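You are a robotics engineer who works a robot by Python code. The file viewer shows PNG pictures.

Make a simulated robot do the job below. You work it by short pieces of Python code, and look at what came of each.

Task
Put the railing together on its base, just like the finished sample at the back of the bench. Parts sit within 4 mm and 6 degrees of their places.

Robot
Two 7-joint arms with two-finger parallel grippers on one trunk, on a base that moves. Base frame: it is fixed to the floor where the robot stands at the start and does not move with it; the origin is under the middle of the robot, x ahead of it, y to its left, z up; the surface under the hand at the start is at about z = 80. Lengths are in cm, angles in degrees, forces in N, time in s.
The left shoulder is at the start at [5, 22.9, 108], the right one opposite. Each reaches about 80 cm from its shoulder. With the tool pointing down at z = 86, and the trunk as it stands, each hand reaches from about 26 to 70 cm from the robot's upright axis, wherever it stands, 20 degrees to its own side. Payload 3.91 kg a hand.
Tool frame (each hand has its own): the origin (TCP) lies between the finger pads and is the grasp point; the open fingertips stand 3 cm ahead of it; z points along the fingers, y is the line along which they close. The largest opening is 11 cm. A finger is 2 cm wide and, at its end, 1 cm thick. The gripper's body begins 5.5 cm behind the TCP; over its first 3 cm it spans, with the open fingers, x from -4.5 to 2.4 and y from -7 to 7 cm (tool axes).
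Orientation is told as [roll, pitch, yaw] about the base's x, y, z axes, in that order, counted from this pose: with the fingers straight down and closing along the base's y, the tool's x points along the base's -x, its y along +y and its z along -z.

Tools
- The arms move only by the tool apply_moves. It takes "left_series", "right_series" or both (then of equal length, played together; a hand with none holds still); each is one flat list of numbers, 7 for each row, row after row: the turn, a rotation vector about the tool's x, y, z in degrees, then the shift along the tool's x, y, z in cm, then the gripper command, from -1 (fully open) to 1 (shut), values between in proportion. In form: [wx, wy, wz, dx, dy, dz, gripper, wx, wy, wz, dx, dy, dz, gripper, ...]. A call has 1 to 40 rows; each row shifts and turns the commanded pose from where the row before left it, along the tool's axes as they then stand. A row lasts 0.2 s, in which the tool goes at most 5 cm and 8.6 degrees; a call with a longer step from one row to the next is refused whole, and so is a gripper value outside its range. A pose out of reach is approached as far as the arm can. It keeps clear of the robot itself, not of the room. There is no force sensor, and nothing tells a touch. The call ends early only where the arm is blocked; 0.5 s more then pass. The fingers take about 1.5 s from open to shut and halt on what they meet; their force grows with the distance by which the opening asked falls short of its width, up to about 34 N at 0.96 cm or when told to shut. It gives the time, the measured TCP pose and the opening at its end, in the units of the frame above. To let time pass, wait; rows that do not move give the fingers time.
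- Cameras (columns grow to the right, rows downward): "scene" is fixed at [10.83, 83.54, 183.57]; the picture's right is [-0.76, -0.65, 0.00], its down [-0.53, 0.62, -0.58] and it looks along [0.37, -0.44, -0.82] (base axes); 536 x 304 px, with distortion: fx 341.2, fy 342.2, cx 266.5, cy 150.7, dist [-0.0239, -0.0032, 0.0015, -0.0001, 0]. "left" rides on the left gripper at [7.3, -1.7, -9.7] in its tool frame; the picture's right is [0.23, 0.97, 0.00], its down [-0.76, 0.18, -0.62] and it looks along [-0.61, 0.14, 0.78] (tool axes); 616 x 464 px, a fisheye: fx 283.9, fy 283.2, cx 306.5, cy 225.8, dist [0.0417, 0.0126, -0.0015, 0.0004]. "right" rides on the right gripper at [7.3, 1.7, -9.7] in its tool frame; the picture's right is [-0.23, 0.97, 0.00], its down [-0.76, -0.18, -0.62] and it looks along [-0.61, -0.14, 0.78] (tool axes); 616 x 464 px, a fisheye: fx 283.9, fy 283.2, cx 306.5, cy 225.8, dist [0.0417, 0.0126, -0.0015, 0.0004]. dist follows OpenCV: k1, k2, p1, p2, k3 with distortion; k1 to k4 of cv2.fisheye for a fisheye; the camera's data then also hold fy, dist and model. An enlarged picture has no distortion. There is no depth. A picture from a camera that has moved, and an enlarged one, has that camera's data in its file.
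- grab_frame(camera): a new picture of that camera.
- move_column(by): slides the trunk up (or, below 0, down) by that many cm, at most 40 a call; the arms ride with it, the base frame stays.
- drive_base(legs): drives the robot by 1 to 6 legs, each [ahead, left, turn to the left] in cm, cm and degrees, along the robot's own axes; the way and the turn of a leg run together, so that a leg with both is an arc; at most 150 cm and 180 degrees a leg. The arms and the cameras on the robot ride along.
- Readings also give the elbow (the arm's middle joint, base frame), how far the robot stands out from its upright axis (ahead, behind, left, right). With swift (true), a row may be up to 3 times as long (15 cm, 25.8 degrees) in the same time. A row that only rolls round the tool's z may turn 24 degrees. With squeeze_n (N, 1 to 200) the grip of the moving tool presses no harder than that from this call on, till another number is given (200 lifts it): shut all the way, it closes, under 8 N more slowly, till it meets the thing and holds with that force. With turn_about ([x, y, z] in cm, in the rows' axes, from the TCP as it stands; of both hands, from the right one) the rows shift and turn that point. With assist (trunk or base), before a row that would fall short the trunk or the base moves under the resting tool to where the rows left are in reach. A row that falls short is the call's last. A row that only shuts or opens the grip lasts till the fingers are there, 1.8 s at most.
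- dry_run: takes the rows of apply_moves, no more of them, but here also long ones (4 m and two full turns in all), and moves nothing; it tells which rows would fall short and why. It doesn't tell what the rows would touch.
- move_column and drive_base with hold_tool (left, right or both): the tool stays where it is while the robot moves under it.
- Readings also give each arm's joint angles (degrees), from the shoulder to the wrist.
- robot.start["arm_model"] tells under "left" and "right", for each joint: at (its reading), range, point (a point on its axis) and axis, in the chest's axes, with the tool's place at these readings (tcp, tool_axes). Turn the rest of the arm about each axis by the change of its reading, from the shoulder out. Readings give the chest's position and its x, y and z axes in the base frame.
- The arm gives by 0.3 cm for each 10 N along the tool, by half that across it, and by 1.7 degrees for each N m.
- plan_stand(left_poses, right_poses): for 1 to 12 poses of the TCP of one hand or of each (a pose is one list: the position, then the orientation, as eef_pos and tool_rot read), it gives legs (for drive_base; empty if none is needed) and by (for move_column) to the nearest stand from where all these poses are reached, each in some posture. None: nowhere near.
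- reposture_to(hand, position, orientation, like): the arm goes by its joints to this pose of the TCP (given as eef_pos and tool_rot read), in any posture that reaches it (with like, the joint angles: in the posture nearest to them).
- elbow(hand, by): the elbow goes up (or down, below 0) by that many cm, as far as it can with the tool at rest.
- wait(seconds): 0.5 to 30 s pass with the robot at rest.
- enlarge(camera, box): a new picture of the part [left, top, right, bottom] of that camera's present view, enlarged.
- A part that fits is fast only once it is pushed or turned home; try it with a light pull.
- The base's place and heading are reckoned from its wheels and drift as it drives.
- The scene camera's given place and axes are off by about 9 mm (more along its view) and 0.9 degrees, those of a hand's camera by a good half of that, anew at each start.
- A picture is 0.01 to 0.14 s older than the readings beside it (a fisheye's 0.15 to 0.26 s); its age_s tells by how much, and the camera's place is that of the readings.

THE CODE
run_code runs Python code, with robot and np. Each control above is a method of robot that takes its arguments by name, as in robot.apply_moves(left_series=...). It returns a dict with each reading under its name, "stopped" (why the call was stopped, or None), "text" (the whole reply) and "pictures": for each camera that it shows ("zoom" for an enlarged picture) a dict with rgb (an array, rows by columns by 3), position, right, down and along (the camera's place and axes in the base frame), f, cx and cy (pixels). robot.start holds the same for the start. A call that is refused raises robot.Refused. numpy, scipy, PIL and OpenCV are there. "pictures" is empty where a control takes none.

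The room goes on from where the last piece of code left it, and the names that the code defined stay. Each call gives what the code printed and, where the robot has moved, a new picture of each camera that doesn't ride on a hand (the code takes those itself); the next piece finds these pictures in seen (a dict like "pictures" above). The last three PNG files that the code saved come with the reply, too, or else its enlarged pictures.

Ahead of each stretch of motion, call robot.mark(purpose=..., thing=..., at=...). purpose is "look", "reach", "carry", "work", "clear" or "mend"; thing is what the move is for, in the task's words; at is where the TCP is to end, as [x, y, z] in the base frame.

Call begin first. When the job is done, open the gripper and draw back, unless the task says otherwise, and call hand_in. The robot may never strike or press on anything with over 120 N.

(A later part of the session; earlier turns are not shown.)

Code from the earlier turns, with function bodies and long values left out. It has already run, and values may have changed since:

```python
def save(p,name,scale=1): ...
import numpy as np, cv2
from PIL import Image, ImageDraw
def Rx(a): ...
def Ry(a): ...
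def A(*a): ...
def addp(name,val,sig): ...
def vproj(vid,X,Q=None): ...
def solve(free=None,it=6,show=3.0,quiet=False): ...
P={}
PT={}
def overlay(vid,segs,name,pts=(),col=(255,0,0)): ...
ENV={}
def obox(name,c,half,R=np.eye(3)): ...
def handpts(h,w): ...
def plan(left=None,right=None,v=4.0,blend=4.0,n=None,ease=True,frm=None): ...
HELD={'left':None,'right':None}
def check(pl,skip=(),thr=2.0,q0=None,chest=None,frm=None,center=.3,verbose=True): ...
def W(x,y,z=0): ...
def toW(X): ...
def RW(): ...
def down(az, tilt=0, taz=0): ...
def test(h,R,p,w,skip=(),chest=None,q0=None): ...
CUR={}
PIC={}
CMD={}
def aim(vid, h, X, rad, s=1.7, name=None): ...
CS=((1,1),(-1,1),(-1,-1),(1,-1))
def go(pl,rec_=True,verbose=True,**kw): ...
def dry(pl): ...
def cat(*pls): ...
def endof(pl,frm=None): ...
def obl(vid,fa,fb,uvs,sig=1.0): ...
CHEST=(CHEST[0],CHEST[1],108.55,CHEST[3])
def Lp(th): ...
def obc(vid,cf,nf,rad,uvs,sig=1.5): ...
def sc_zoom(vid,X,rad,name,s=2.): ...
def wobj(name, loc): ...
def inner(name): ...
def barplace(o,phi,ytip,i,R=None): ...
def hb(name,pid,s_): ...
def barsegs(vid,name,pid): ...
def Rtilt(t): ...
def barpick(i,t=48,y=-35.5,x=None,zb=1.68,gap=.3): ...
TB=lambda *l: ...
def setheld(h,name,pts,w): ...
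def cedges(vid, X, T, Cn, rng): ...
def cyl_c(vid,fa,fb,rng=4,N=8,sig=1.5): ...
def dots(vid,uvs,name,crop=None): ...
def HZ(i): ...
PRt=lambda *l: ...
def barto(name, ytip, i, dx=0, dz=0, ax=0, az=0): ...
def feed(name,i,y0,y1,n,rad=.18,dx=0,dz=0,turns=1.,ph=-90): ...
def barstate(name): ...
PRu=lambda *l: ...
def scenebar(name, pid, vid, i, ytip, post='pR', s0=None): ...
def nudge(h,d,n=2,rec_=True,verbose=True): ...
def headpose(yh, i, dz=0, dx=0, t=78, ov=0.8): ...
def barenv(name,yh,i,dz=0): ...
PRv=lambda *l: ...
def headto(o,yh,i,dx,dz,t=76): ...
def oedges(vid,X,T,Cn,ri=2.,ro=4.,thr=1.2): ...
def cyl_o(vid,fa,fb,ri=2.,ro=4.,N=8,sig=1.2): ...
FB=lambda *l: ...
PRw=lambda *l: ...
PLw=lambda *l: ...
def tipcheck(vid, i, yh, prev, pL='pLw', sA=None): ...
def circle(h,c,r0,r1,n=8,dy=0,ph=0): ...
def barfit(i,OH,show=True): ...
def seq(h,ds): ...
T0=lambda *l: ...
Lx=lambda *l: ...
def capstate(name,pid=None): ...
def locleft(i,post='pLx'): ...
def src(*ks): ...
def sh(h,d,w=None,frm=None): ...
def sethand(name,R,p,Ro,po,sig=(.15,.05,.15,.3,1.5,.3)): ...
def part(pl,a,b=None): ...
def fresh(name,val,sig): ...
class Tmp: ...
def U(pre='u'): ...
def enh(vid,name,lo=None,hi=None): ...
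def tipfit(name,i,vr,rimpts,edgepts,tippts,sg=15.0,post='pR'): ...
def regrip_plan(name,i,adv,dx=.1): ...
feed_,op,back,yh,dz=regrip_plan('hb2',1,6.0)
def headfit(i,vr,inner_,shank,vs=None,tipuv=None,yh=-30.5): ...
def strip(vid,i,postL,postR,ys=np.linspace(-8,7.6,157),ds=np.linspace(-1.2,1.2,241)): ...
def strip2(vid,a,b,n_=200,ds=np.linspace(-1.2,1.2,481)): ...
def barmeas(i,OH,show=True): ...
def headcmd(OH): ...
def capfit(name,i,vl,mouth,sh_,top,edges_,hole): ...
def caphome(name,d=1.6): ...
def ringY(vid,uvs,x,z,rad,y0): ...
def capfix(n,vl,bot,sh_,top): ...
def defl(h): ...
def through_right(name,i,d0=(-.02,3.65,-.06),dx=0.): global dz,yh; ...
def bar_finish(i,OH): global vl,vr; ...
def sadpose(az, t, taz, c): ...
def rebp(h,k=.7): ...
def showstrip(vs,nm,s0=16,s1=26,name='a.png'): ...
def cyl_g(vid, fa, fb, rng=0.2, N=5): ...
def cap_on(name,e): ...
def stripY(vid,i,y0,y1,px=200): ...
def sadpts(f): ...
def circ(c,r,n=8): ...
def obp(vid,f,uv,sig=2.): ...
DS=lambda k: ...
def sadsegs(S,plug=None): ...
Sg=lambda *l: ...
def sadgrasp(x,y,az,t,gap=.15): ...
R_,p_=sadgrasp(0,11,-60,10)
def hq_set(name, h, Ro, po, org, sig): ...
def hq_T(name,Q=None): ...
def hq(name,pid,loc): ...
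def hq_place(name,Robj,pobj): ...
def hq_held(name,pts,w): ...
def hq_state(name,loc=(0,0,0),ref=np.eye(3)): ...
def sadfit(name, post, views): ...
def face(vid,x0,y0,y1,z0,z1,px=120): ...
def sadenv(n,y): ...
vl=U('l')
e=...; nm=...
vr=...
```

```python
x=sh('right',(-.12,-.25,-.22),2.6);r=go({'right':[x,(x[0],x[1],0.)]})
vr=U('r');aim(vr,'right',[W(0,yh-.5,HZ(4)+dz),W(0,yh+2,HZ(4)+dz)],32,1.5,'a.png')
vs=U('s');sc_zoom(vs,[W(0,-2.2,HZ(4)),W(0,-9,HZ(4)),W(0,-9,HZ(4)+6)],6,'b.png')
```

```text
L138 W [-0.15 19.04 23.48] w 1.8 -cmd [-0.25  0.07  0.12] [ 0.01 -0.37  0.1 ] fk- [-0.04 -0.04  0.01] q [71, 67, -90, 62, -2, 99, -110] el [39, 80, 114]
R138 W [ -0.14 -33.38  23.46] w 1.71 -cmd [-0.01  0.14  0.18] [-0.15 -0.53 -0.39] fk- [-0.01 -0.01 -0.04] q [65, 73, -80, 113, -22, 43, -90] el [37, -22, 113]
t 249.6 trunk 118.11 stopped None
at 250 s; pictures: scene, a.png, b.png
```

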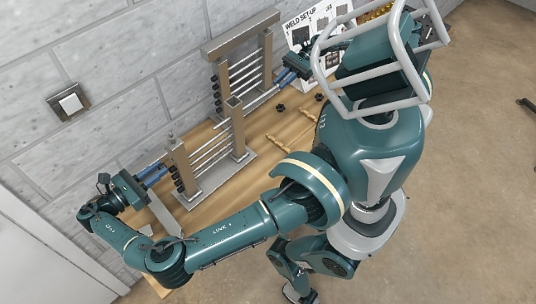

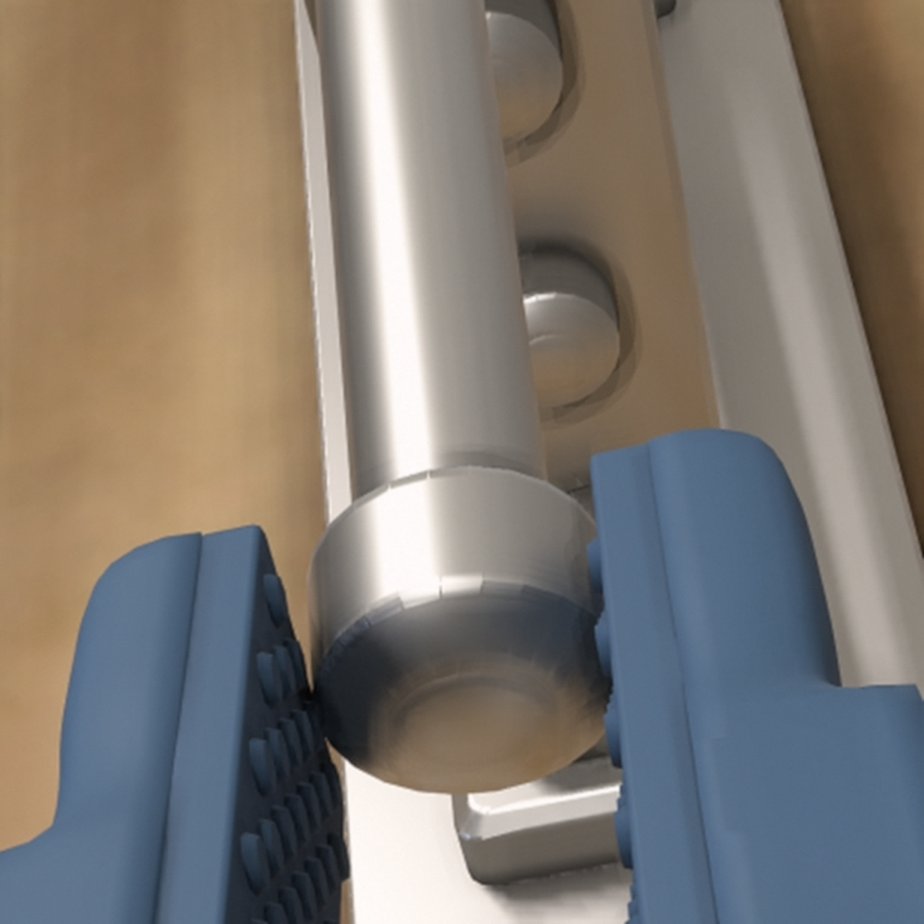

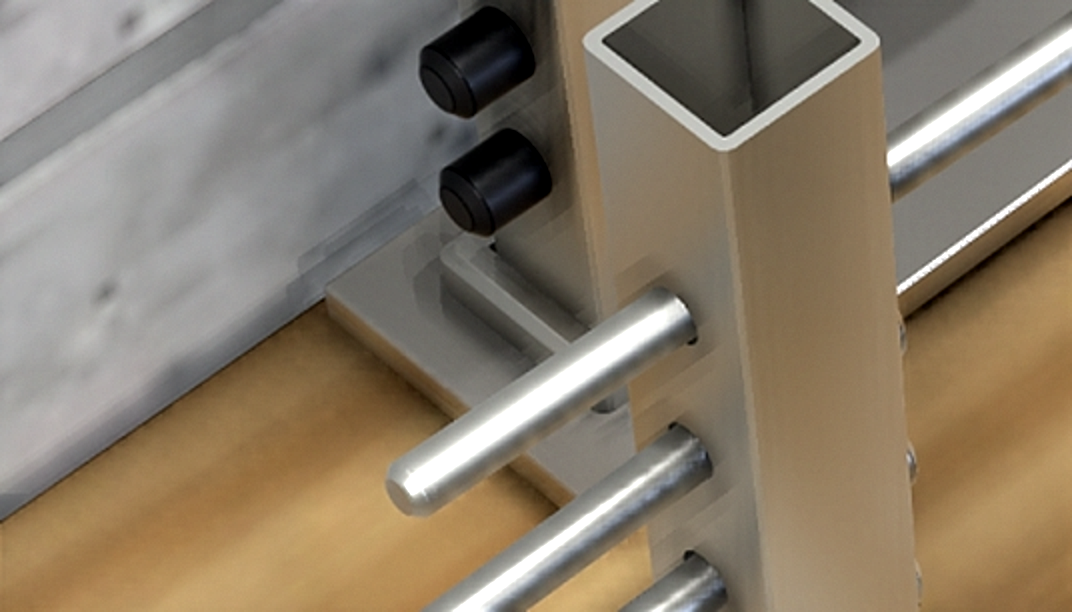

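```python
def topfit(post,vs,ic,out):
    pn=U('p')
    with Tmp():
        addp(pn,P[post].copy(),A(.04,.04,.01,.4,.4,1.));oc=[wobj(pn,(2*a,2*b,28)) for a,b in CS];i_=inner(pn)
        for k,uv in ic.items(): obp(vs,i_[k],uv,2.)
        for (k,k2),pts in out.items(): obl(vs,oc[k],oc[k2],pts,1.)
        solve(free=[pn],quiet=True)
    print(post,np.round(P[post],2),'->',np.round(P[pn],2),'top',np.round(toW(wobj(pn,(0,0,28))(P)),2));return pn
pnR=topfit('pR',vs,{0:(603,40),1:(722,135),2:(862,38)},{(0,1):[(588,50),(650,99),(715,148)],(1,2):[(735,148),(805,99),(877,48)]})
P['pR_old']=P['pR'].copy();P['pR']=P[pnR].copy()
OH=headfit(4,vr,[(308,582),(319,543),(351,505),(391,480),(432,468),(476,467),(520,475),(560,494),(588,520)],[(315,0),(332,200),(351,490),(483,0),(517,250),(546,470)],vs,(401,492),yh=-30.1)
Rh,ph=headto(OH,-19.05,4,-.08,-.14)
pl=plan(right=[(Rh,ph,0.)],v=3.)
robot.mark(purpose='work',thing='fifth bar on through the left post',at=list(ph+RW()@A(0,6,0)))
r=go(pl)
barmeas(4,OH)
```

```text
pR [ -0.03 -10.94   1.44   0.03   0.05   0.68] -> [ -0.04 -10.94   1.44   0.17  -0.07   0.14] top [ -0.07 -11.02  29.44]
tip uv [401.163 495.292]
bar [ -0.11 -30.16  22.79   1.91   0.    -0.3 ] tip [ 0.03 -2.39 23.72] OH [0.172 0.019 3.314] pose [-0.02 -0.03 -0.02]
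L139 W [-0.13 18.99 23.43] w 1.8 -cmd [-0.23  0.02  0.07] [-0.09 -0.08  0.12] fk- [-0.01  0.01 -0.01] q [71, 68, -90, 63, -1, 99, -109] el [40, 80, 113]
R139 W [ -0.1 -22.3  24.1] w 1.71 -cmd [-0.    0.01  0.16] [-0.06 -0.13  0.02] fk- [ 0.03 -0.02  0.  ] q [75, 57, -89, 116, -30, 26, -77] el [45, -18, 113]
t 251.8 trunk 117.66 stopped None
 head [ -0.09 -19.04   0.02] scene diag at -9 -0.069 at tip -0.257 | hand at -13 -0.055 at tip -0.244 (n 9) | dx -0.25 dz -0.09 | dz by lever -0.23 gap 0.32
at 252 s; pictures: scene, a.png
```

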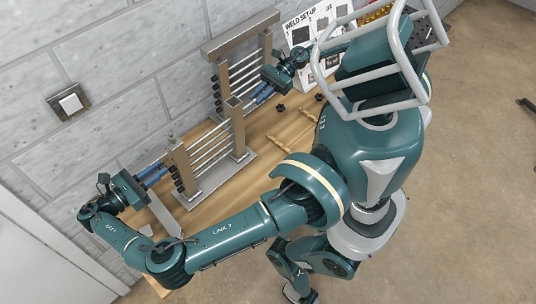

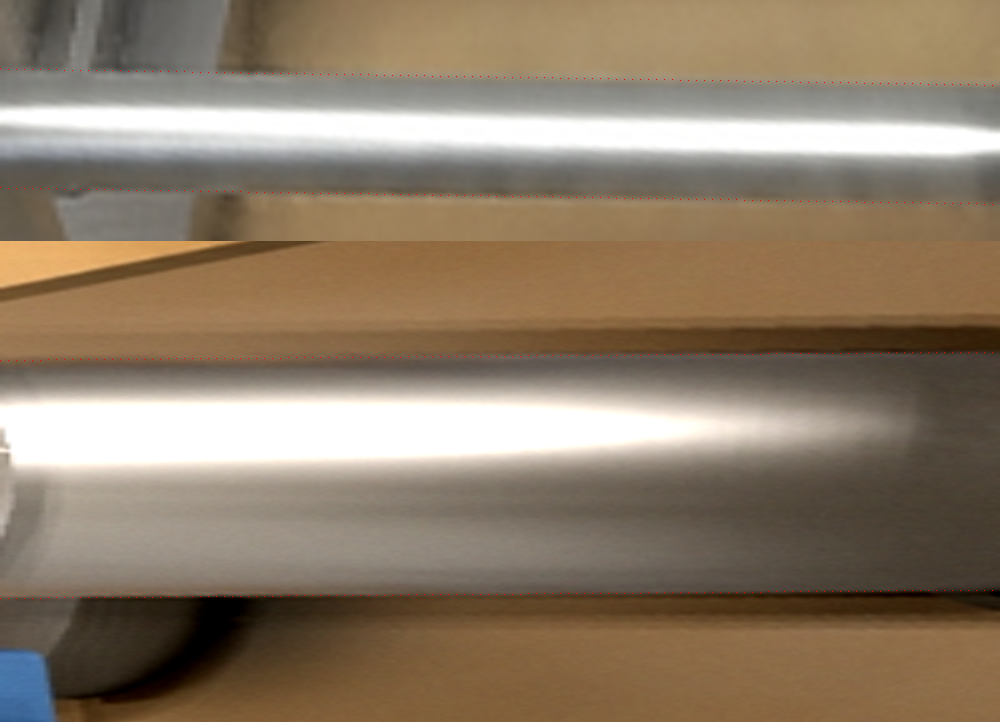

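```python
r=nudge('right',(-.16,.05,-.04))
barmeas(4,OH)
```

```text
L140 W [-0.13 18.97 23.44] w 1.8 -cmd [-0.23 -0.    0.08] [-0.08 -0.08  0.08] fk- [-0.01  0.03 -0.01] q [71, 68, -90, 63, -1, 99, -109] el [40, 80, 113]
R140 W [ -0.13 -22.27  24.04] w 1.71 -cmd [ 0.13 -0.03  0.15] [ 0.16 -0.19 -0.15] fk- [-0.01 -0.    0.  ] q [74, 57, -89, 116, -30, 26, -78] el [45, -18, 113]
t 252.3 trunk 117.67 stopped None
 head [ -0.11 -19.02  -0.03] scene diag at -9 -0.071 at tip -0.189 | hand at -13 -0.047 at tip -0.170 (n 9) | dx -0.17 dz -0.08 | dz by lever -0.15 gap 0.30
at 252 s; pictures: scene, a.png
```

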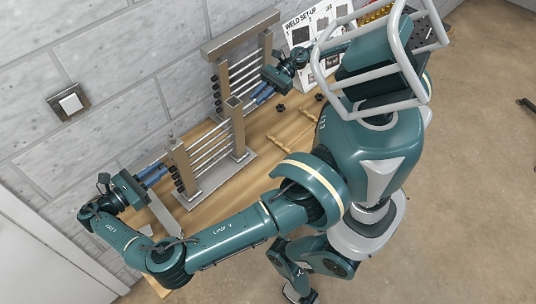

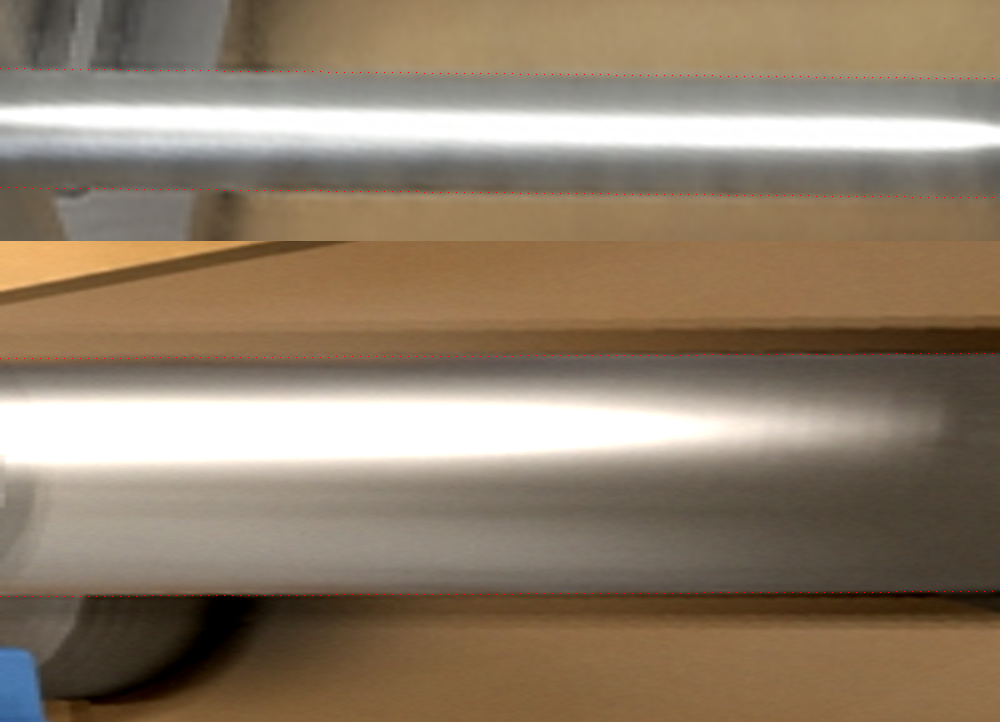

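```python
r=go(seq('right',[(-.04,.15,-.03),(-.04,.45,-.03),(-.04,.82,-.03)]))
barmeas(4,OH)
if defl('right')[1]>-.25: bar_finish(4,OH)
```

```text
L141 W [-0.12 18.98 23.42] w 1.8 -cmd [-0.22  0.    0.06] [-0.06 -0.05  0.08] fk- [-0.02  0.02 -0.01] q [71, 68, -90, 63, -1, 99, -109] el [40, 80, 113]
R141 W [ -0.23 -21.48  24.01] w 1.71 -cmd [ 0.06 -0.05  0.15] [ 0.07 -0.22 -0.44] fk- [-0.05  0.05  0.01] q [75, 56, -90, 116, -31, 24, -76] el [46, -18, 113]
t 253.2 trunk 117.65 stopped None
 head [ -0.2  -18.22  -0.07] scene diag at -9 -0.099 at tip -0.013 | hand at -13 -0.091 at tip -0.084 (n 9) | dx -0.07 dz 0.07 | dz by lever -0.08 gap -0.49
L142 W [-0.12 18.99 23.5 ] w 1.8 -cmd [-0.23  0.01  0.14] [-0.07 -0.09  0.12] fk- [-0.02  0.01 -0.01] q [71, 68, -90, 63, -1, 99, -109] el [40, 80, 113]
R142 W [ -0.2  -18.    23.64] w 1.71 -cmd [ 0.01 -0.09  0.24] [ 0.54 -0.23 -0.38] fk- [ 0.02  0.01 -0.01] q [63, 49, -80, 113, -27, 22, -86] el [47, -16, 108]
t 254.4 trunk 117.72 stopped None
L143 W [-0.13 18.97 23.48] w 1.8 -cmd [-0.23 -0.01  0.12] [-0.06 -0.05  0.09] fk- [-0.01  0.03 -0.02] q [71, 68, -90, 63, -1, 99, -109] el [40, 80, 113]
R143 W [ -0.23 -16.15  23.63] w 1.71 -cmd [-0.02 -0.09  0.22] [ 0.59 -0.2  -0.47] fk- [ 0.01 -0.    0.01] q [64, 46, -82, 112, -28, 20, -84] el [48, -14, 108]
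t 255.2 trunk 117.69 stopped None
at 255 s; pictures: scene, a.png, b.png
```

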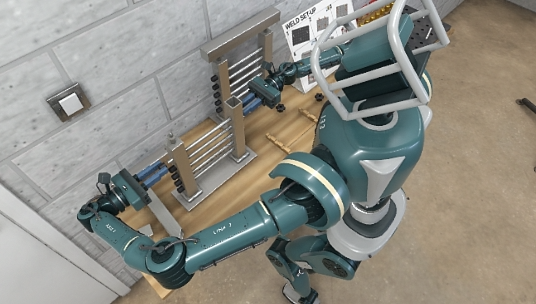

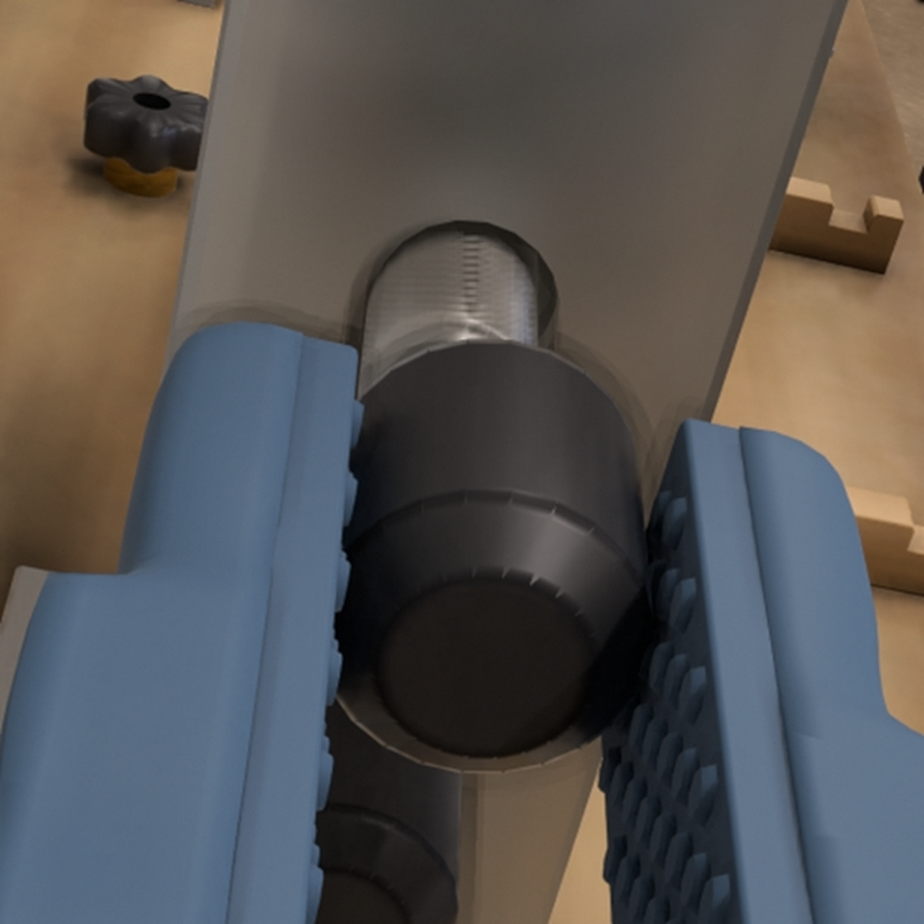

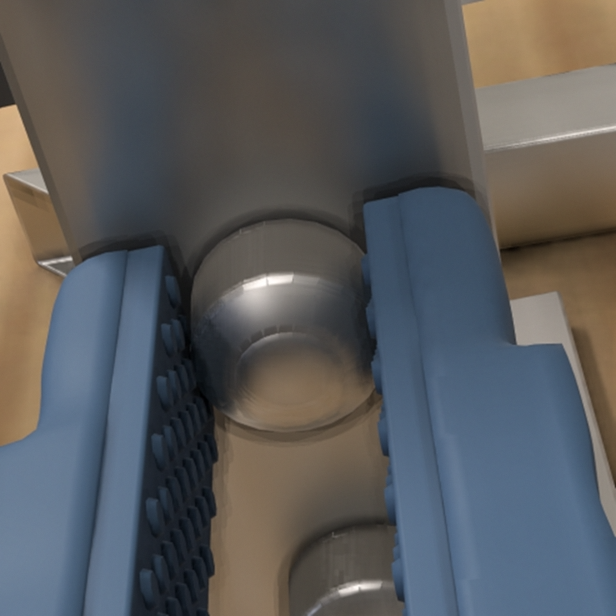

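```python
e=capfit('hcap5',4,vl,[(365,393),(402,361),(447,345),(492,340),(537,348),(582,370),(618,408)],[(355,538),(395,510),(440,494),(487,489),(533,495),(576,515),(613,545)],[(379,665),(393,620),(430,587),(483,574),(533,584),(574,615),(594,665),(581,715),(540,747),(485,757),(430,744),(393,711)],[(367,310),(361,380),(537,300),(538,340)],[(367,288),(390,250),(425,227),(465,220),(505,230),(537,255),(556,293)])
def cap_on(name,e,i):
    d0=defl('left')[1]
    robot.mark(purpose='work',thing='cap onto the bar',at=list(CMD['left'][1]+RW()@A(-e[0],-e[1]-1.5,-e[2])))
    r=go(seq('left',[(-e[0],-e[1]*.55,-e[2]),(-e[0],-e[1]-.05,-e[2]),(-e[0],-e[1]-.55,-e[2])]));m=capstate(name)
    if defl('left')[1]-d0>.25: print('CAP BLOCKED');return False
    d0=defl('left')[1];d=m[1]-13.3+.9;k=.88+defl('right')[1]
    pl={**seq('left',[(0,-.6,0),(0,-d+.5,0),(0,-d,0)]),**seq('right',[(0,0,0),(0,k*.55,0),(0,k,0)])}
    r=go(pl);m1=capstate(name);b=defl('left')[1]-d0+.3
    vs=U('s');aim(vs,'scene',[W(0,14,HZ(i)),W(0,14,HZ(i-2))],9,2.);ims=[stripY(vs,i,12,16.5),stripY(vs,i-2,12,16.5)]
    pl={**seq('left',[(0,b*.5,0),(0,b*.8,0),(0,b,0)]),**seq('right',[(0,-.4,0),(0,-.8,0),(0,-.85,0)])}
    r=go(pl);m2=capstate(name);print('moved on pull %.2f'%(m2-m1)[1],'load %.2f'%(defl('left')[1]-d0))
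    vs=U('s');aim(vs,'scene',[W(0,14,HZ(i)),W(0,14,HZ(i-2))],9,2.);Image.fromarray(np.vstack(ims+[stripY(vs,i,12,16.5),stripY(vs,i-2,12,16.5)])).save('b.png');return True
if np.abs(e[[0,2]]).max()<.4: cap_on('hcap5',e,4)
```

```text
inhand [ 0.13 -0.    3.19 -0.03 -0.92 -0.03] mouth [-0.11 15.78 23.6 ] tip [ 0.08 14.64 23.32] mouth-tip [-0.19  1.14  0.28] axis [ 0.  -0.9] pose [ 0.01 -0.   -0.02]
L144 W [ 0.12 17.36 23.09] w 1.8 -cmd [-0.16  0.07 -0.  ] [-0.34 -0.18 -0.02] fk- [ 0.01 -0.    0.02] q [70, 67, -90, 66, -1, 96, -110] el [39, 80, 113]
R144 W [ -0.22 -16.12  23.61] w 1.71 -cmd [-0.01 -0.06  0.2 ] [ 0.56 -0.24 -0.42] fk- [ 0.03  0.01 -0.03] q [64, 46, -82, 112, -28, 20, -84] el [48, -14, 108]
t 256.1 trunk 117.65 stopped None
cap mouth [ 0.127 14.173 23.233] axis [ -0.1 -57.3  -0.6]
L145 W [ 0.12 16.52 23.21] w 1.8 -cmd [-0.1   1.    0.13] [-0.22 -0.19  0.51] fk- [0.05 0.02 0.01] q [70, 68, -91, 68, -1, 94, -110] el [39, 80, 114]
R145 W [ -0.11 -15.99  23.62] w 1.7 -cmd [ 0.05 -0.75  0.22] [ 0.17 -0.12 -0.42] fk- [ 0.05 -0.01 -0.04] q [64, 46, -82, 111, -28, 20, -84] el [48, -14, 108]
t 257.1 trunk 118.08 stopped None
cap mouth [ 0.149 13.339 23.355] axis [  0.5 -57.3  -0.7]
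L146 W [ 0.11 16.54 23.21] w 1.8 -cmd [-0.2  -0.21  0.12] [-0.34 -0.19 -0.15] fk- [ 0.01  0.03 -0.01] q [70, 67, -90, 67, -1, 95, -110] el [39, 80, 113]
R146 W [ -0.17 -15.95  23.63] w 1.71 -cmd [0.06 0.14 0.23] [ 0.31 -0.15 -0.4 ] fk- [ 0.    0.04 -0.01] q [64, 45, -82, 112, -28, 20, -84] el [48, -14, 108]
t 257.9 trunk 118.07 stopped None
cap mouth [ 0.101 13.357 23.357] axis [ -0.2 -57.3  -0.6]
moved on pull 0.02 load -0.28
at 258 s; pictures: scene, a.png, b.png
```

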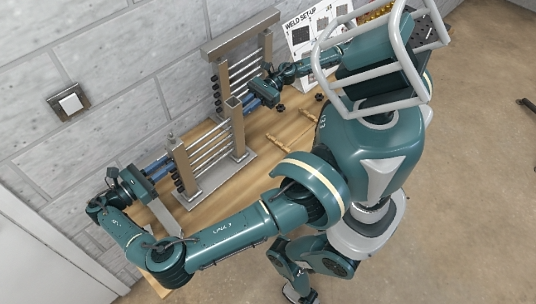

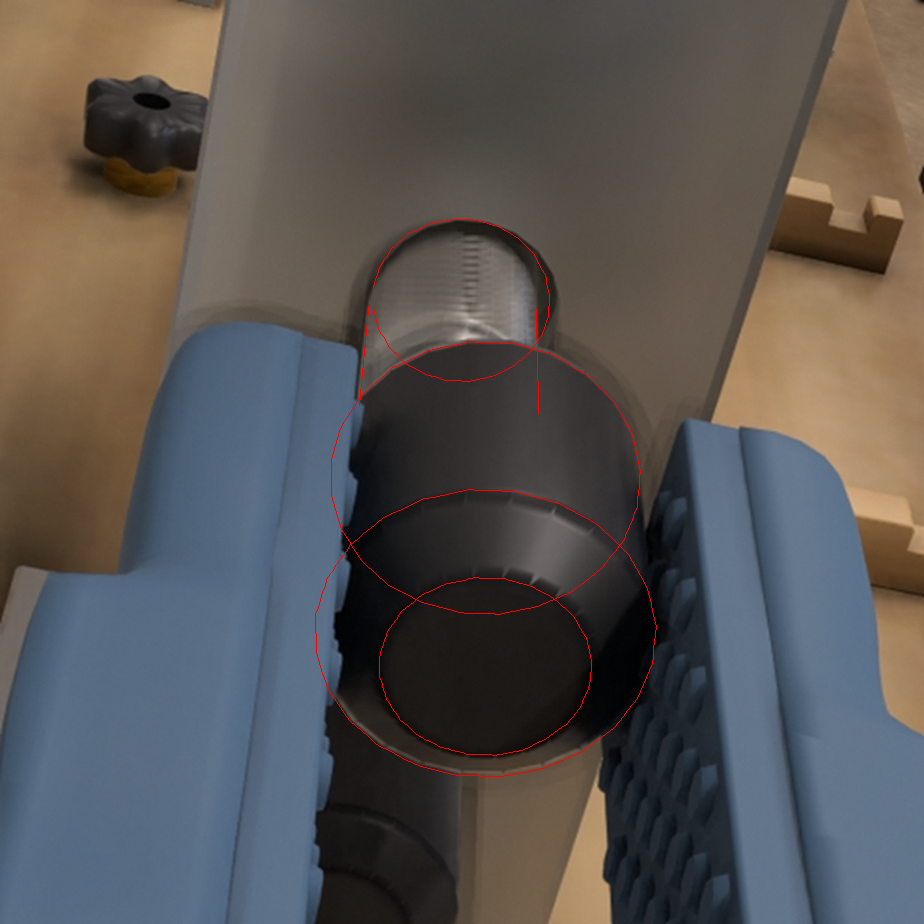

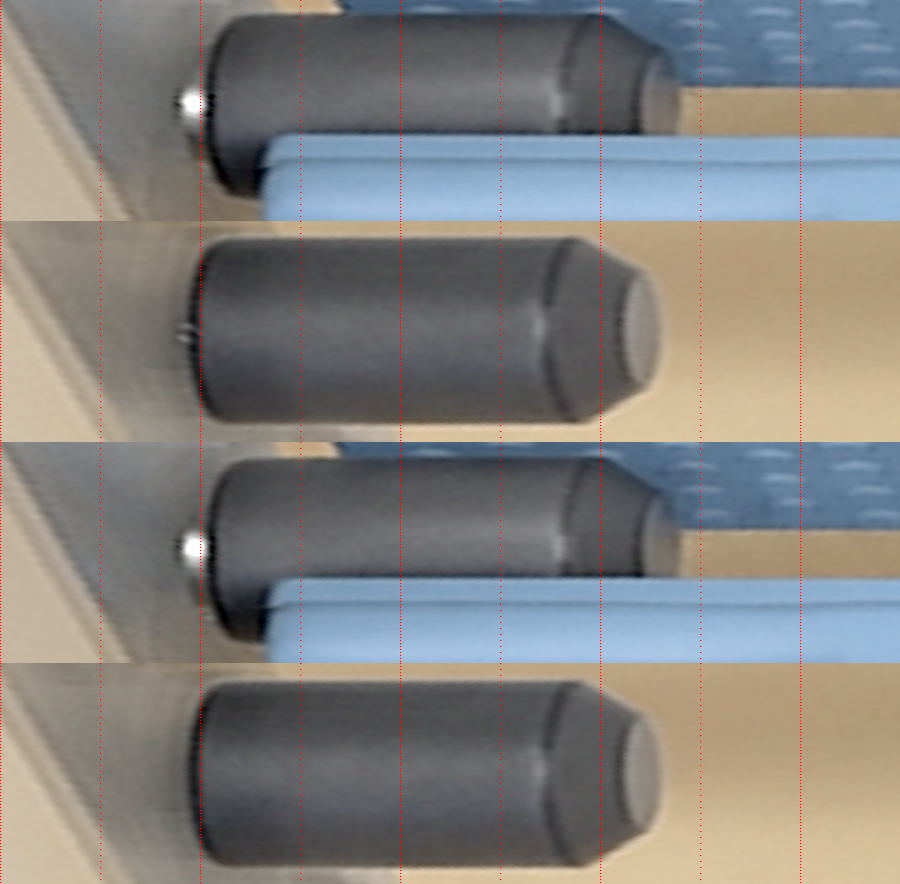

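```python
vr=U('r');aim(vr,'right',[W(0,-13.4,HZ(4)),W(0,-13.4,HZ(1))],25,1.5);enh(vr,'b.png',40,150)
vs=U('s');aim(vs,'scene',[W(0,14,HZ(4)),W(0,14,HZ(0))],9,2.)
Image.fromarray(np.vstack([stripY(vs,i,12,16.5) for i in (4,3,2,1,0)])).save('a.png')
vs2=U('s');sc_zoom(vs2,[W(0,-13.5,HZ(4)),W(0,-13.5,HZ(0))],9,'c.png')
```

```text
at 258 s; pictures: b.png, a.png, c.png
```

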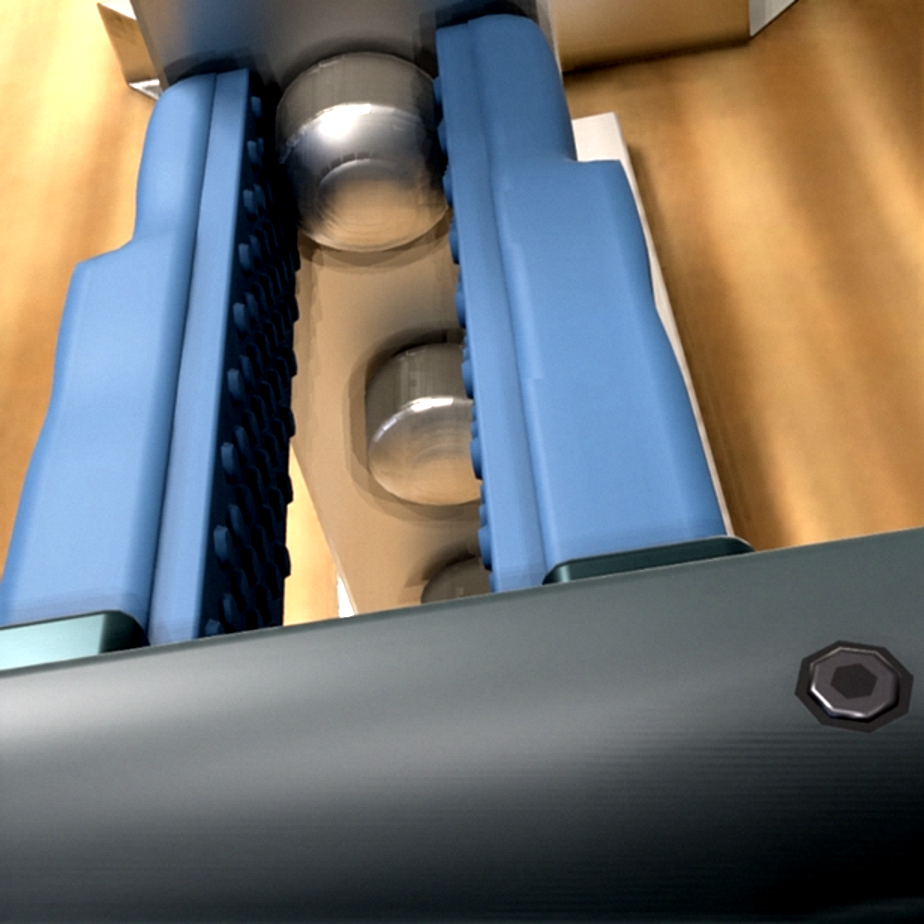

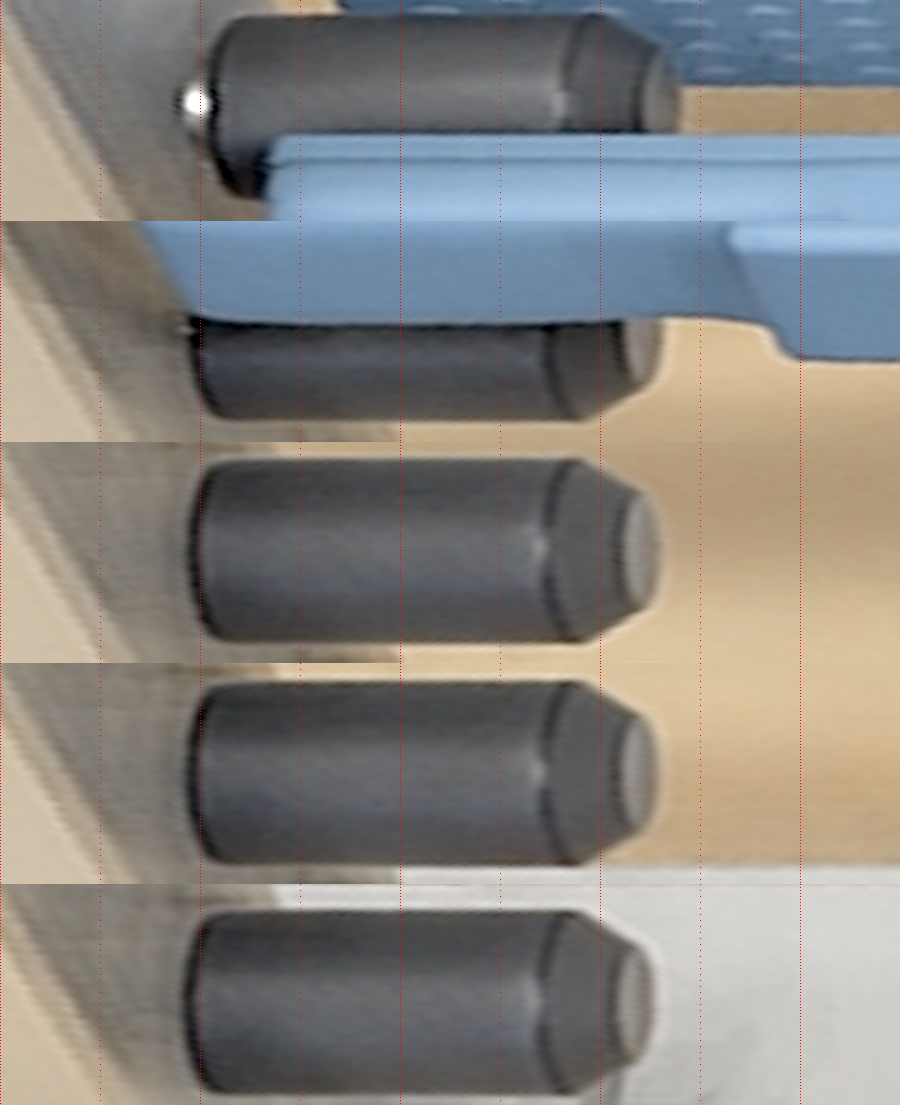

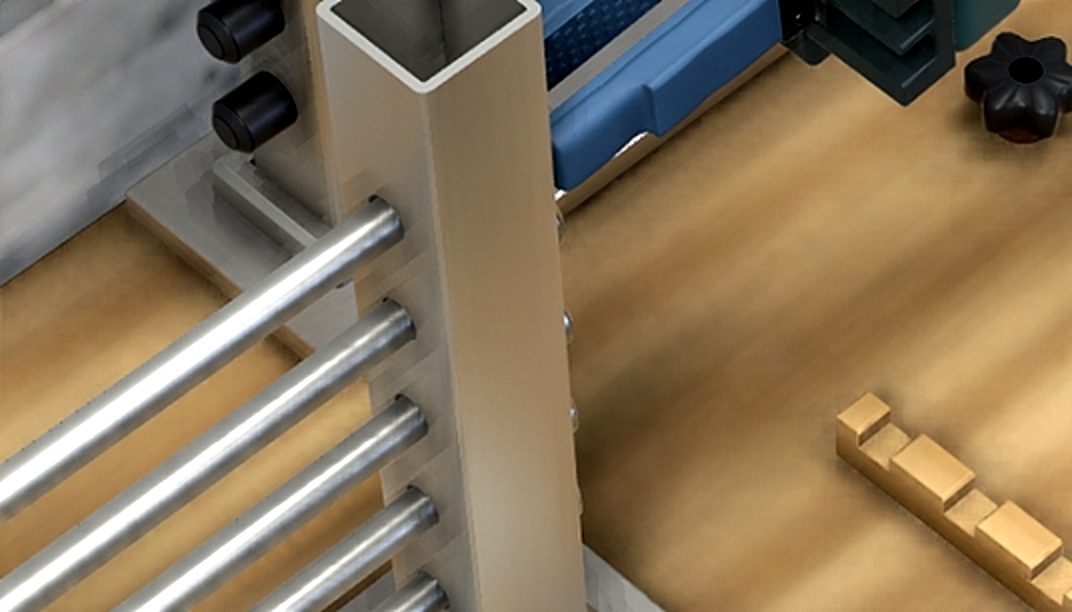

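```python
HELD['left']=None;HELD['right']=None
barenv('barE',-13.0,4);obox('capE',W(0,14.2,HZ(4)),(.95,1,.95),RW())
c,hf,R=ENV['wall'];print('wall',toW(c),hf,np.degrees(np.arctan2(R[1,0],R[0,0])))
print({k:(np.round(v.min(0),1).tolist(),np.round(v.max(0),1).tolist()) for k,v in handpts('left',5.5).items()})
R_,p_=sadgrasp(-1.8,-84.8,-21,10);test('right',R_,p_,3,skip=('sadR','sadRp'),q0={'right':A(60,85,-90,70,-80,60,0)})
R_,p_=sadgrasp(0,-11,64,10);test('right',R_,p_+A(0,0,29),1,q0={'right':A(110,20,-90,90,-60,80,20)})
print(toW(A(*CHEST[:3])))
for Yb,Xb in ((0,-41.5),(6,-41.5),(12,-41.5),(6,-39),(12,-39)):
  c=W(Xb,Yb);ch=(c[0],c[1],CHEST[2],CHEST[3]);print('stand',Xb,Yb)
  for t in (0,15):
    print(' pick',t,end=' ');test('left',RW()@Ry(-0)@Rx(-t)@down(270),W(19.1,19.2,3.3),5.5,chest=ch,skip=('rail',))
```

```text
wall [ 30.5 -45.   40. ] [  5. 150.  80.] -4.30367252904377
Traceback (most recent call last):
  File "code219", line 5, in <module>
    print({k:(np.round(v.min(0),1).tolist(),np.round(v.max(0),1).tolist()) for k,v in handpts('left',5.5).items()})
                       ^^^^^
AttributeError: 'tuple' object has no attribute 'min'
at 258 s; pictures: none, as the robot has not moved
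```

```python
for k,v in handpts('left',5.5).items(): print(k,np.round(np.min(v[0],0),1).tolist(),np.round(np.max(v[0],0),1).tolist(),v[1:])
R_,p_=sadgrasp(-1.8,-84.8,-21,10);test('right',R_,p_,3,skip=('sadR','sadRp'),q0={'right':A(60,85,-90,70,-80,60,0)})
R_,p_=sadgrasp(0,-11,64,10);test('right',R_,p_+A(0,0,29),1,q0={'right':A(110,20,-90,90,-60,80,20)})
print(toW(A(*CHEST[:3])))
for Yb,Xb in ((0,-41.5),(6,-41.5),(12,-41.5),(6,-39),(12,-39)):
  c=W(Xb,Yb);ch=(c[0],c[1],CHEST[2],CHEST[3]);print('stand',Xb,Yb)
  for t in (0,15):
    print(' pick',t,end=' ');test('left',RW()@Rx(-t)@down(270),W(19.1,19.2,3.3),5.5,chest=ch,skip=('rail',),q0={'left':A(70,55,-80,45,-88,75,-80)})
print([k for k in PT if 'wall' in k.lower()],[k for k in P if 'wall' in k.lower()])
```

```text
finger [-1.3, -5.0, -5.5] [1.3, 5.0, 3.0] (0,)
body [-4.5, -6.6, -12.0] [2.4, 6.6, -5.5] (0,)
wrist [0.0, 0.0, -15.5] [0.0, 0.0, -13.0] (4.0,)
wrist2 [0.0, 0.0, -19.0] [0.0, 0.0, -19.0] (5.3,)
cam [5.5, -1.8, -12.0] [7.9, -1.3, -10.6] (2.2,)
right marg 54 [56.0, 93.0, -80.0, 75.0, -83.0, 58.0, 6.0] [28.0, -25.0, 118.0] [(4.4, ('mitre2', 'finger')), (5.3, ('table', 'finger')), (5.7, ('sign', 'finger')), (5.9, ('mitre1', 'finger'))]
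right marg 31 [120.0, 8.0, -93.0, 85.0, -64.0, 84.0, 18.0] [54.0, 4.0, 133.0] [(5.0, ('postR', 'finger')), (10.0, ('barEh', 'finger')), (10.3, ('barE', 'finger')), (10.9, ('sample', 'body'))]
[-41.572 -20.904  38.04 ]
stand -41.5 0
 pick 0 left marg 30 [75.0, 8.0, -90.0, 32.0, -96.0, 76.0, -69.0] [58.0, 75.0, 110.0] [(-0.2, ('wall', 'body')), (0.3, ('table', 'finger')), (0.8, ('mitreL', 'finger')), (1.1, ('wall', 'wrist2'))]
 pick 15 left marg 30 [72.0, 12.0, -83.0, 32.0, -87.0, 73.0, -78.0] [58.0, 78.0, 109.0] [(-0.2, ('wall', 'body')), (0.2, ('table', 'finger')), (0.8, ('mitreL', 'finger')), (1.1, ('wall', 'wrist2'))]
stand -41.5 6
 pick 0 left marg 21 [74.0, -2.0, -90.0, 25.0, -97.0, 76.0, -67.0] [59.0, 76.0, 110.0] [(-0.2, ('wall', 'body')), (0.3, ('table', 'finger')), (0.8, ('mitreL', 'finger')), (1.1, ('wall', 'wrist2'))]
 pick 15 left marg 28 [72.0, 5.0, -84.0, 30.0, -88.0, 72.0, -73.0] [58.0, 80.0, 109.0] [(-0.2, ('wall', 'body')), (0.2, ('table', 'finger')), (0.8, ('mitreL', 'finger')), (1.1, ('wall', 'wrist2'))]
stand -41.5 12
 pick 0 left no ik
 pick 15 left marg 18 [73.0, -5.0, -84.0, 20.0, -89.0, 72.0, -73.0] [59.0, 81.0, 109.0] [(-0.2, ('wall', 'body')), (0.2, ('table', 'finger')), (0.8, ('mitreL', 'finger')), (1.1, ('wall', 'wrist2'))]
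stand -39 6
 pick 0 left marg 30 [75.0, 7.0, -92.0, 44.0, -98.0, 76.0, -57.0] [61.0, 81.0, 110.0] [(-0.2, ('wall', 'body')), (0.3, ('table', 'finger')), (0.8, ('mitreL', 'finger')), (1.1, ('wall', 'wrist2'))]
 pick 15 left marg 36 [71.0, 13.0, -85.0, 47.0, -90.0, 71.0, -64.0] [60.0, 84.0, 108.0] [(-0.2, ('wall', 'body')), (0.2, ('table', 'finger')), (0.8, ('mitreL', 'finger')), (1.1, ('wall', 'wrist2'))]
stand -39 12
 pick 0 left marg 20 [74.0, -3.0, -92.0, 35.0, -98.0, 76.0, -55.0] [61.0, 82.0, 110.0] [(-0.2, ('wall', 'body')), (0.3, ('table', 'finger')), (0.8, ('mitreL', 'finger')), (1.1, ('wall', 'wrist2'))]
 pick 15 left marg 28 [72.0, 5.0, -86.0, 42.0, -91.0, 70.0, -61.0] [61.0, 86.0, 108.0] [(-0.2, ('wall', 'body')), (0.2, ('table', 'finger')), (0.8, ('mitreL', 'finger')), (1.1, ('wall', 'wrist2'))]
[] []
at 258 s; pictures: none, as the robot has not moved
```

```python
Rs,ps=sadgrasp(-1.8,-84.8,-21,10)
rel={'left':[sh('left',(0,-.1,0),3.1)]*3,'right':[sh('right',(0,-.1,.1),2.9)]*3}
f=endof(rel)
pr=plan(right=[sh('right',(0,-4,.2),frm=f),(RW()@down(80,35,80),W(-3,-45,22),3.),(RW()@down(20,10,20),W(-3,-72,18),3.),(Rs,ps+A(0,0,4.5),3.)],frm=f)
pL_=plan(left=[sh('left',(0,5,.5),frm=f)],frm=f,n=4)['left'];pr['left']=pL_+[pL_[-1]]*(len(pr['right'])-4)
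pl=cat(rel,pr);print(len(pl['left']));check(pl,thr=4);dry(pl)
```

```text
28
rows 28 ikerr {'left': 0.0, 'right': 0.0} self 26.8 ('finger', 'finger', 0)
  near: ['r postR-finger 0.1@0', 'l capE-finger 0.3@0', 'r barEh-finger 0.4@0', 'r barE-finger 0.6@0', 'l barE-finger 0.7@0', 'l postL-finger 0.7@0', 'l capD-finger 1.7@0', 'r barDh-finger 2.0@0', 'l barD-finger 2.2@0', 'r barD-finger 2.3@0', 'r sadRp-finger 3.3@27']
  left q end [61.0, 64.0, -73.0, 53.0, -9.0, 106.0, -105.0] margin [100.0, 80.0, 58.0, 51.0, 155.0, 9.0, 62.0] elbow [40.0, 79.0, 111.0]
  right q end [70.0, 96.0, -85.0, 77.0, -86.0, 66.0, 7.0] margin [81.0, 46.0, 53.0, 20.0, 77.0, 40.0, 88.0] elbow [26.0, -25.0, 119.0]
dry: every row is in reach
at 258 s; pictures: scene
```

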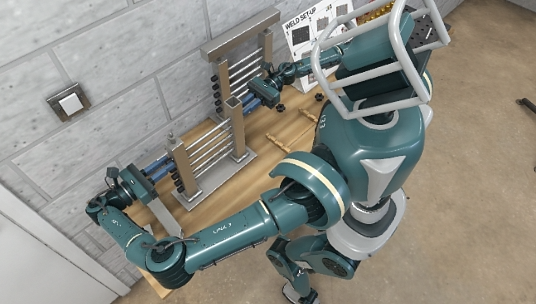

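```python
pL_=plan(left=[sh('left',(0,4.5,.5),frm=f),(Lp(25),W(8,25,18),5.)],frm=f,n=14)['left'];pr['left']=pL_+[pL_[-1]]*(len(pr['right'])-14)
pl=cat(rel,pr);check(pl,thr=4);dry(pl)
robot.mark(purpose='clear',thing='fifth bar and its cap',at=list(pl['right'][5][1]))
go(part(pl,0,3),rec_=False)
robot.mark(purpose='reach',thing='right saddle',at=list(ps))
r=go(part(pl,3))
vr=U('r');aim(vr,'right',[W(-1.8,-84.8,0),W(-1.8,-84.8,6.5)],50,1.5,'a.png')
save(PIC['left'],'b.png',1.5);pidWall=CUR['left']
```

```text
rows 28 ikerr {'left': 0.0, 'right': 0.0} self 26.8 ('finger', 'finger', 0)
  near: ['r postR-finger 0.1@0', 'l capE-finger 0.3@0', 'r barEh-finger 0.4@0', 'r barE-finger 0.6@0', 'l barE-finger 0.7@0', 'l postL-finger 0.7@0', 'l capD-finger 1.7@0', 'r barDh-finger 2.0@0', 'l barD-finger 2.2@0', 'r barD-finger 2.3@0', 'r sadRp-finger 3.3@27']
  left q end [87.0, 56.0, -91.0, 56.0, -65.0, 89.0, -96.0] margin [81.0, 79.0, 53.0, 49.0, 99.0, 11.0, 62.0] elbow [45.0, 77.0, 117.0]
  right q end [70.0, 96.0, -85.0, 77.0, -86.0, 66.0, 7.0] margin [81.0, 46.0, 53.0, 20.0, 77.0, 40.0, 88.0] elbow [26.0, -25.0, 119.0]
dry: every row is in reach
L147 W [ 8.03 25.   18.03] w 5.0 -cmd [ 0.03 -0.    0.03] [-0.13 -0.07 -0.2 ] fk- [ 0.01 -0.06  0.03] q [95, 56, -104, 56, -57, 86, -98] el [46, 77, 119]
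R147 W [ -2.47 -84.61  13.18] w 2.91 -cmd [-0.18  0.02  0.21] [-0.08  0.01 -0.14] fk- [-0.04 -0.04 -0.06] q [90, 96, -101, 78, -89, 69, 8] el [26, -25, 117]
t 264.2 trunk 117.84 stopped None
at 264 s; pictures: scene, a.png, b.png
```

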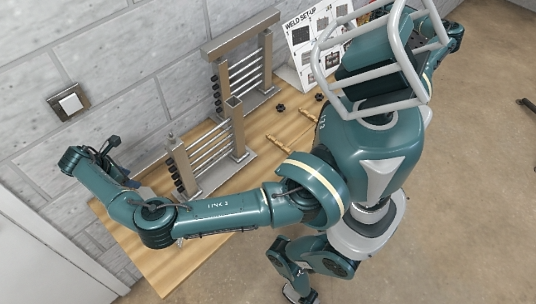

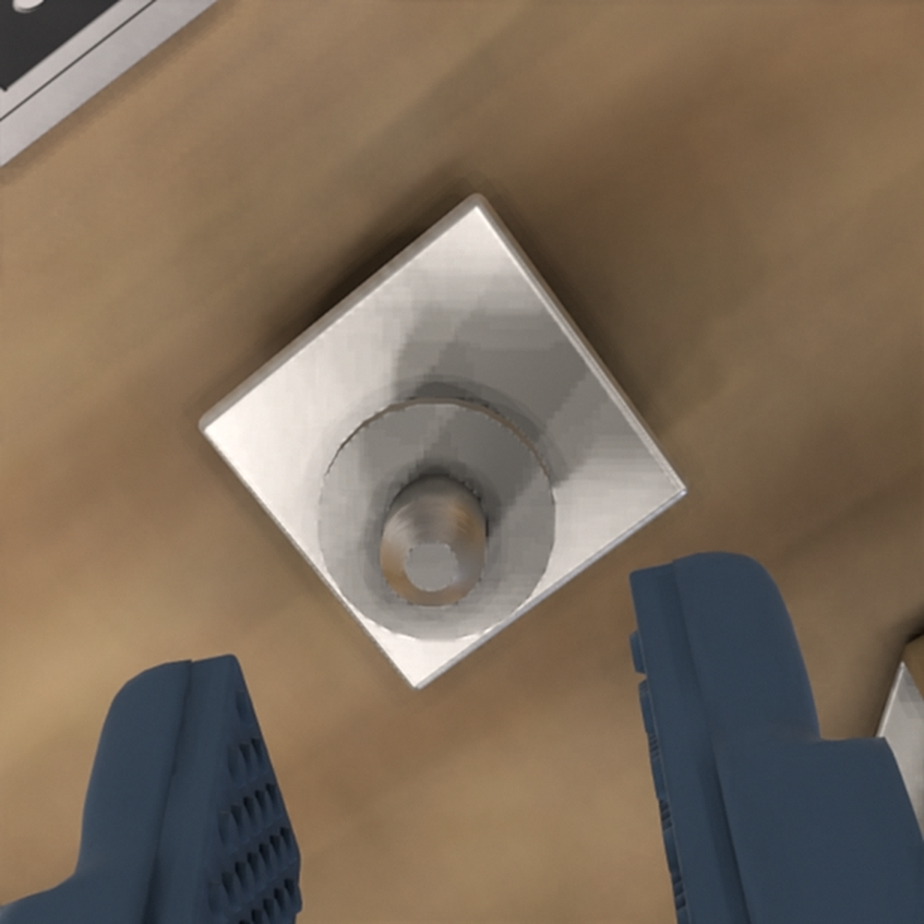

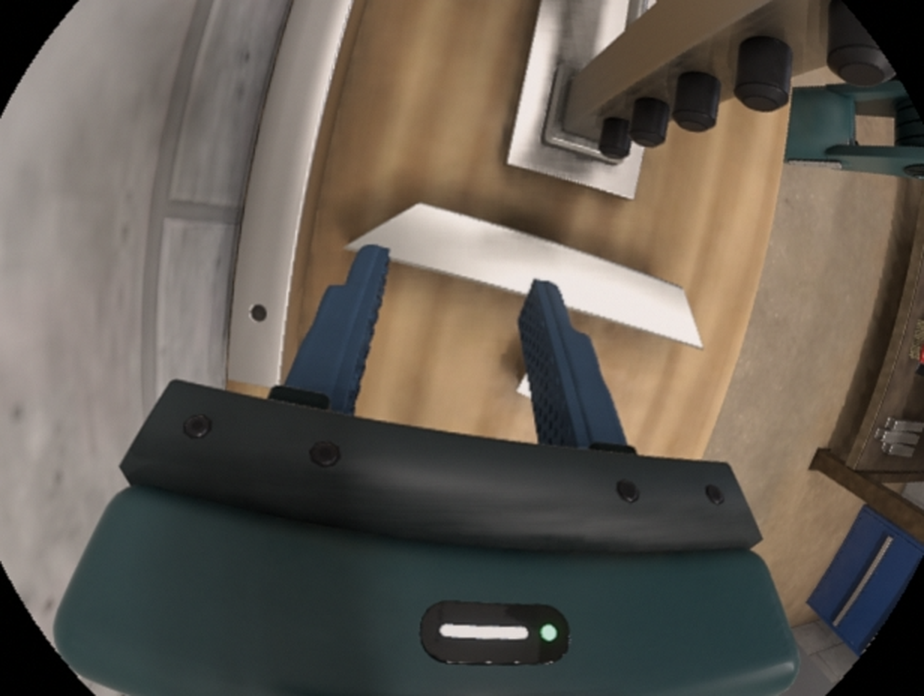

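```python
fresh('sR',[-1.8,-84.8,0,0,0,5],(1,1,.001,.001,.001,10))
S=sadpts(lambda l:wobj('sR',l));cs=[S['corner'](*s) for s in CS];print(np.round(vproj(vr,np.array([c(P) for c in cs]))))
with Tmp():
    obl(vr,cs[0],cs[3],[(203,418),(338,305),(472,195)],2);obl(vr,cs[3],cs[2],[(484,196),(585,340),(686,484)],2);obl(vr,cs[2],cs[1],[(682,496),(552,592),(422,688)],2);obl(vr,cs[1],cs[0],[(201,433),(305,558),(411,685)],2)
    obc(vr,S['ax'](3),S['up'],DS(2),circ((437,520),118),2);obc(vr,S['ax'](5),S['up'],DS(6),circ((430,567),26),2)
    solve(free=['sR','pose_'+CUR['right']],quiet=True)
print(np.round(P['sR'],2),np.round(P['pose_'+CUR['right']],2));overlay(vr,sadsegs(S),'a.png')
```

```text
[[215. 432.]
 [436. 696.]
 [709. 490.]
 [494. 197.]]
[ -1.65 -84.64   0.    -0.    -0.     4.3 ] [-0.   -0.   -0.02  0.01  0.01  0.  ]
at 264 s; pictures: a.png
```

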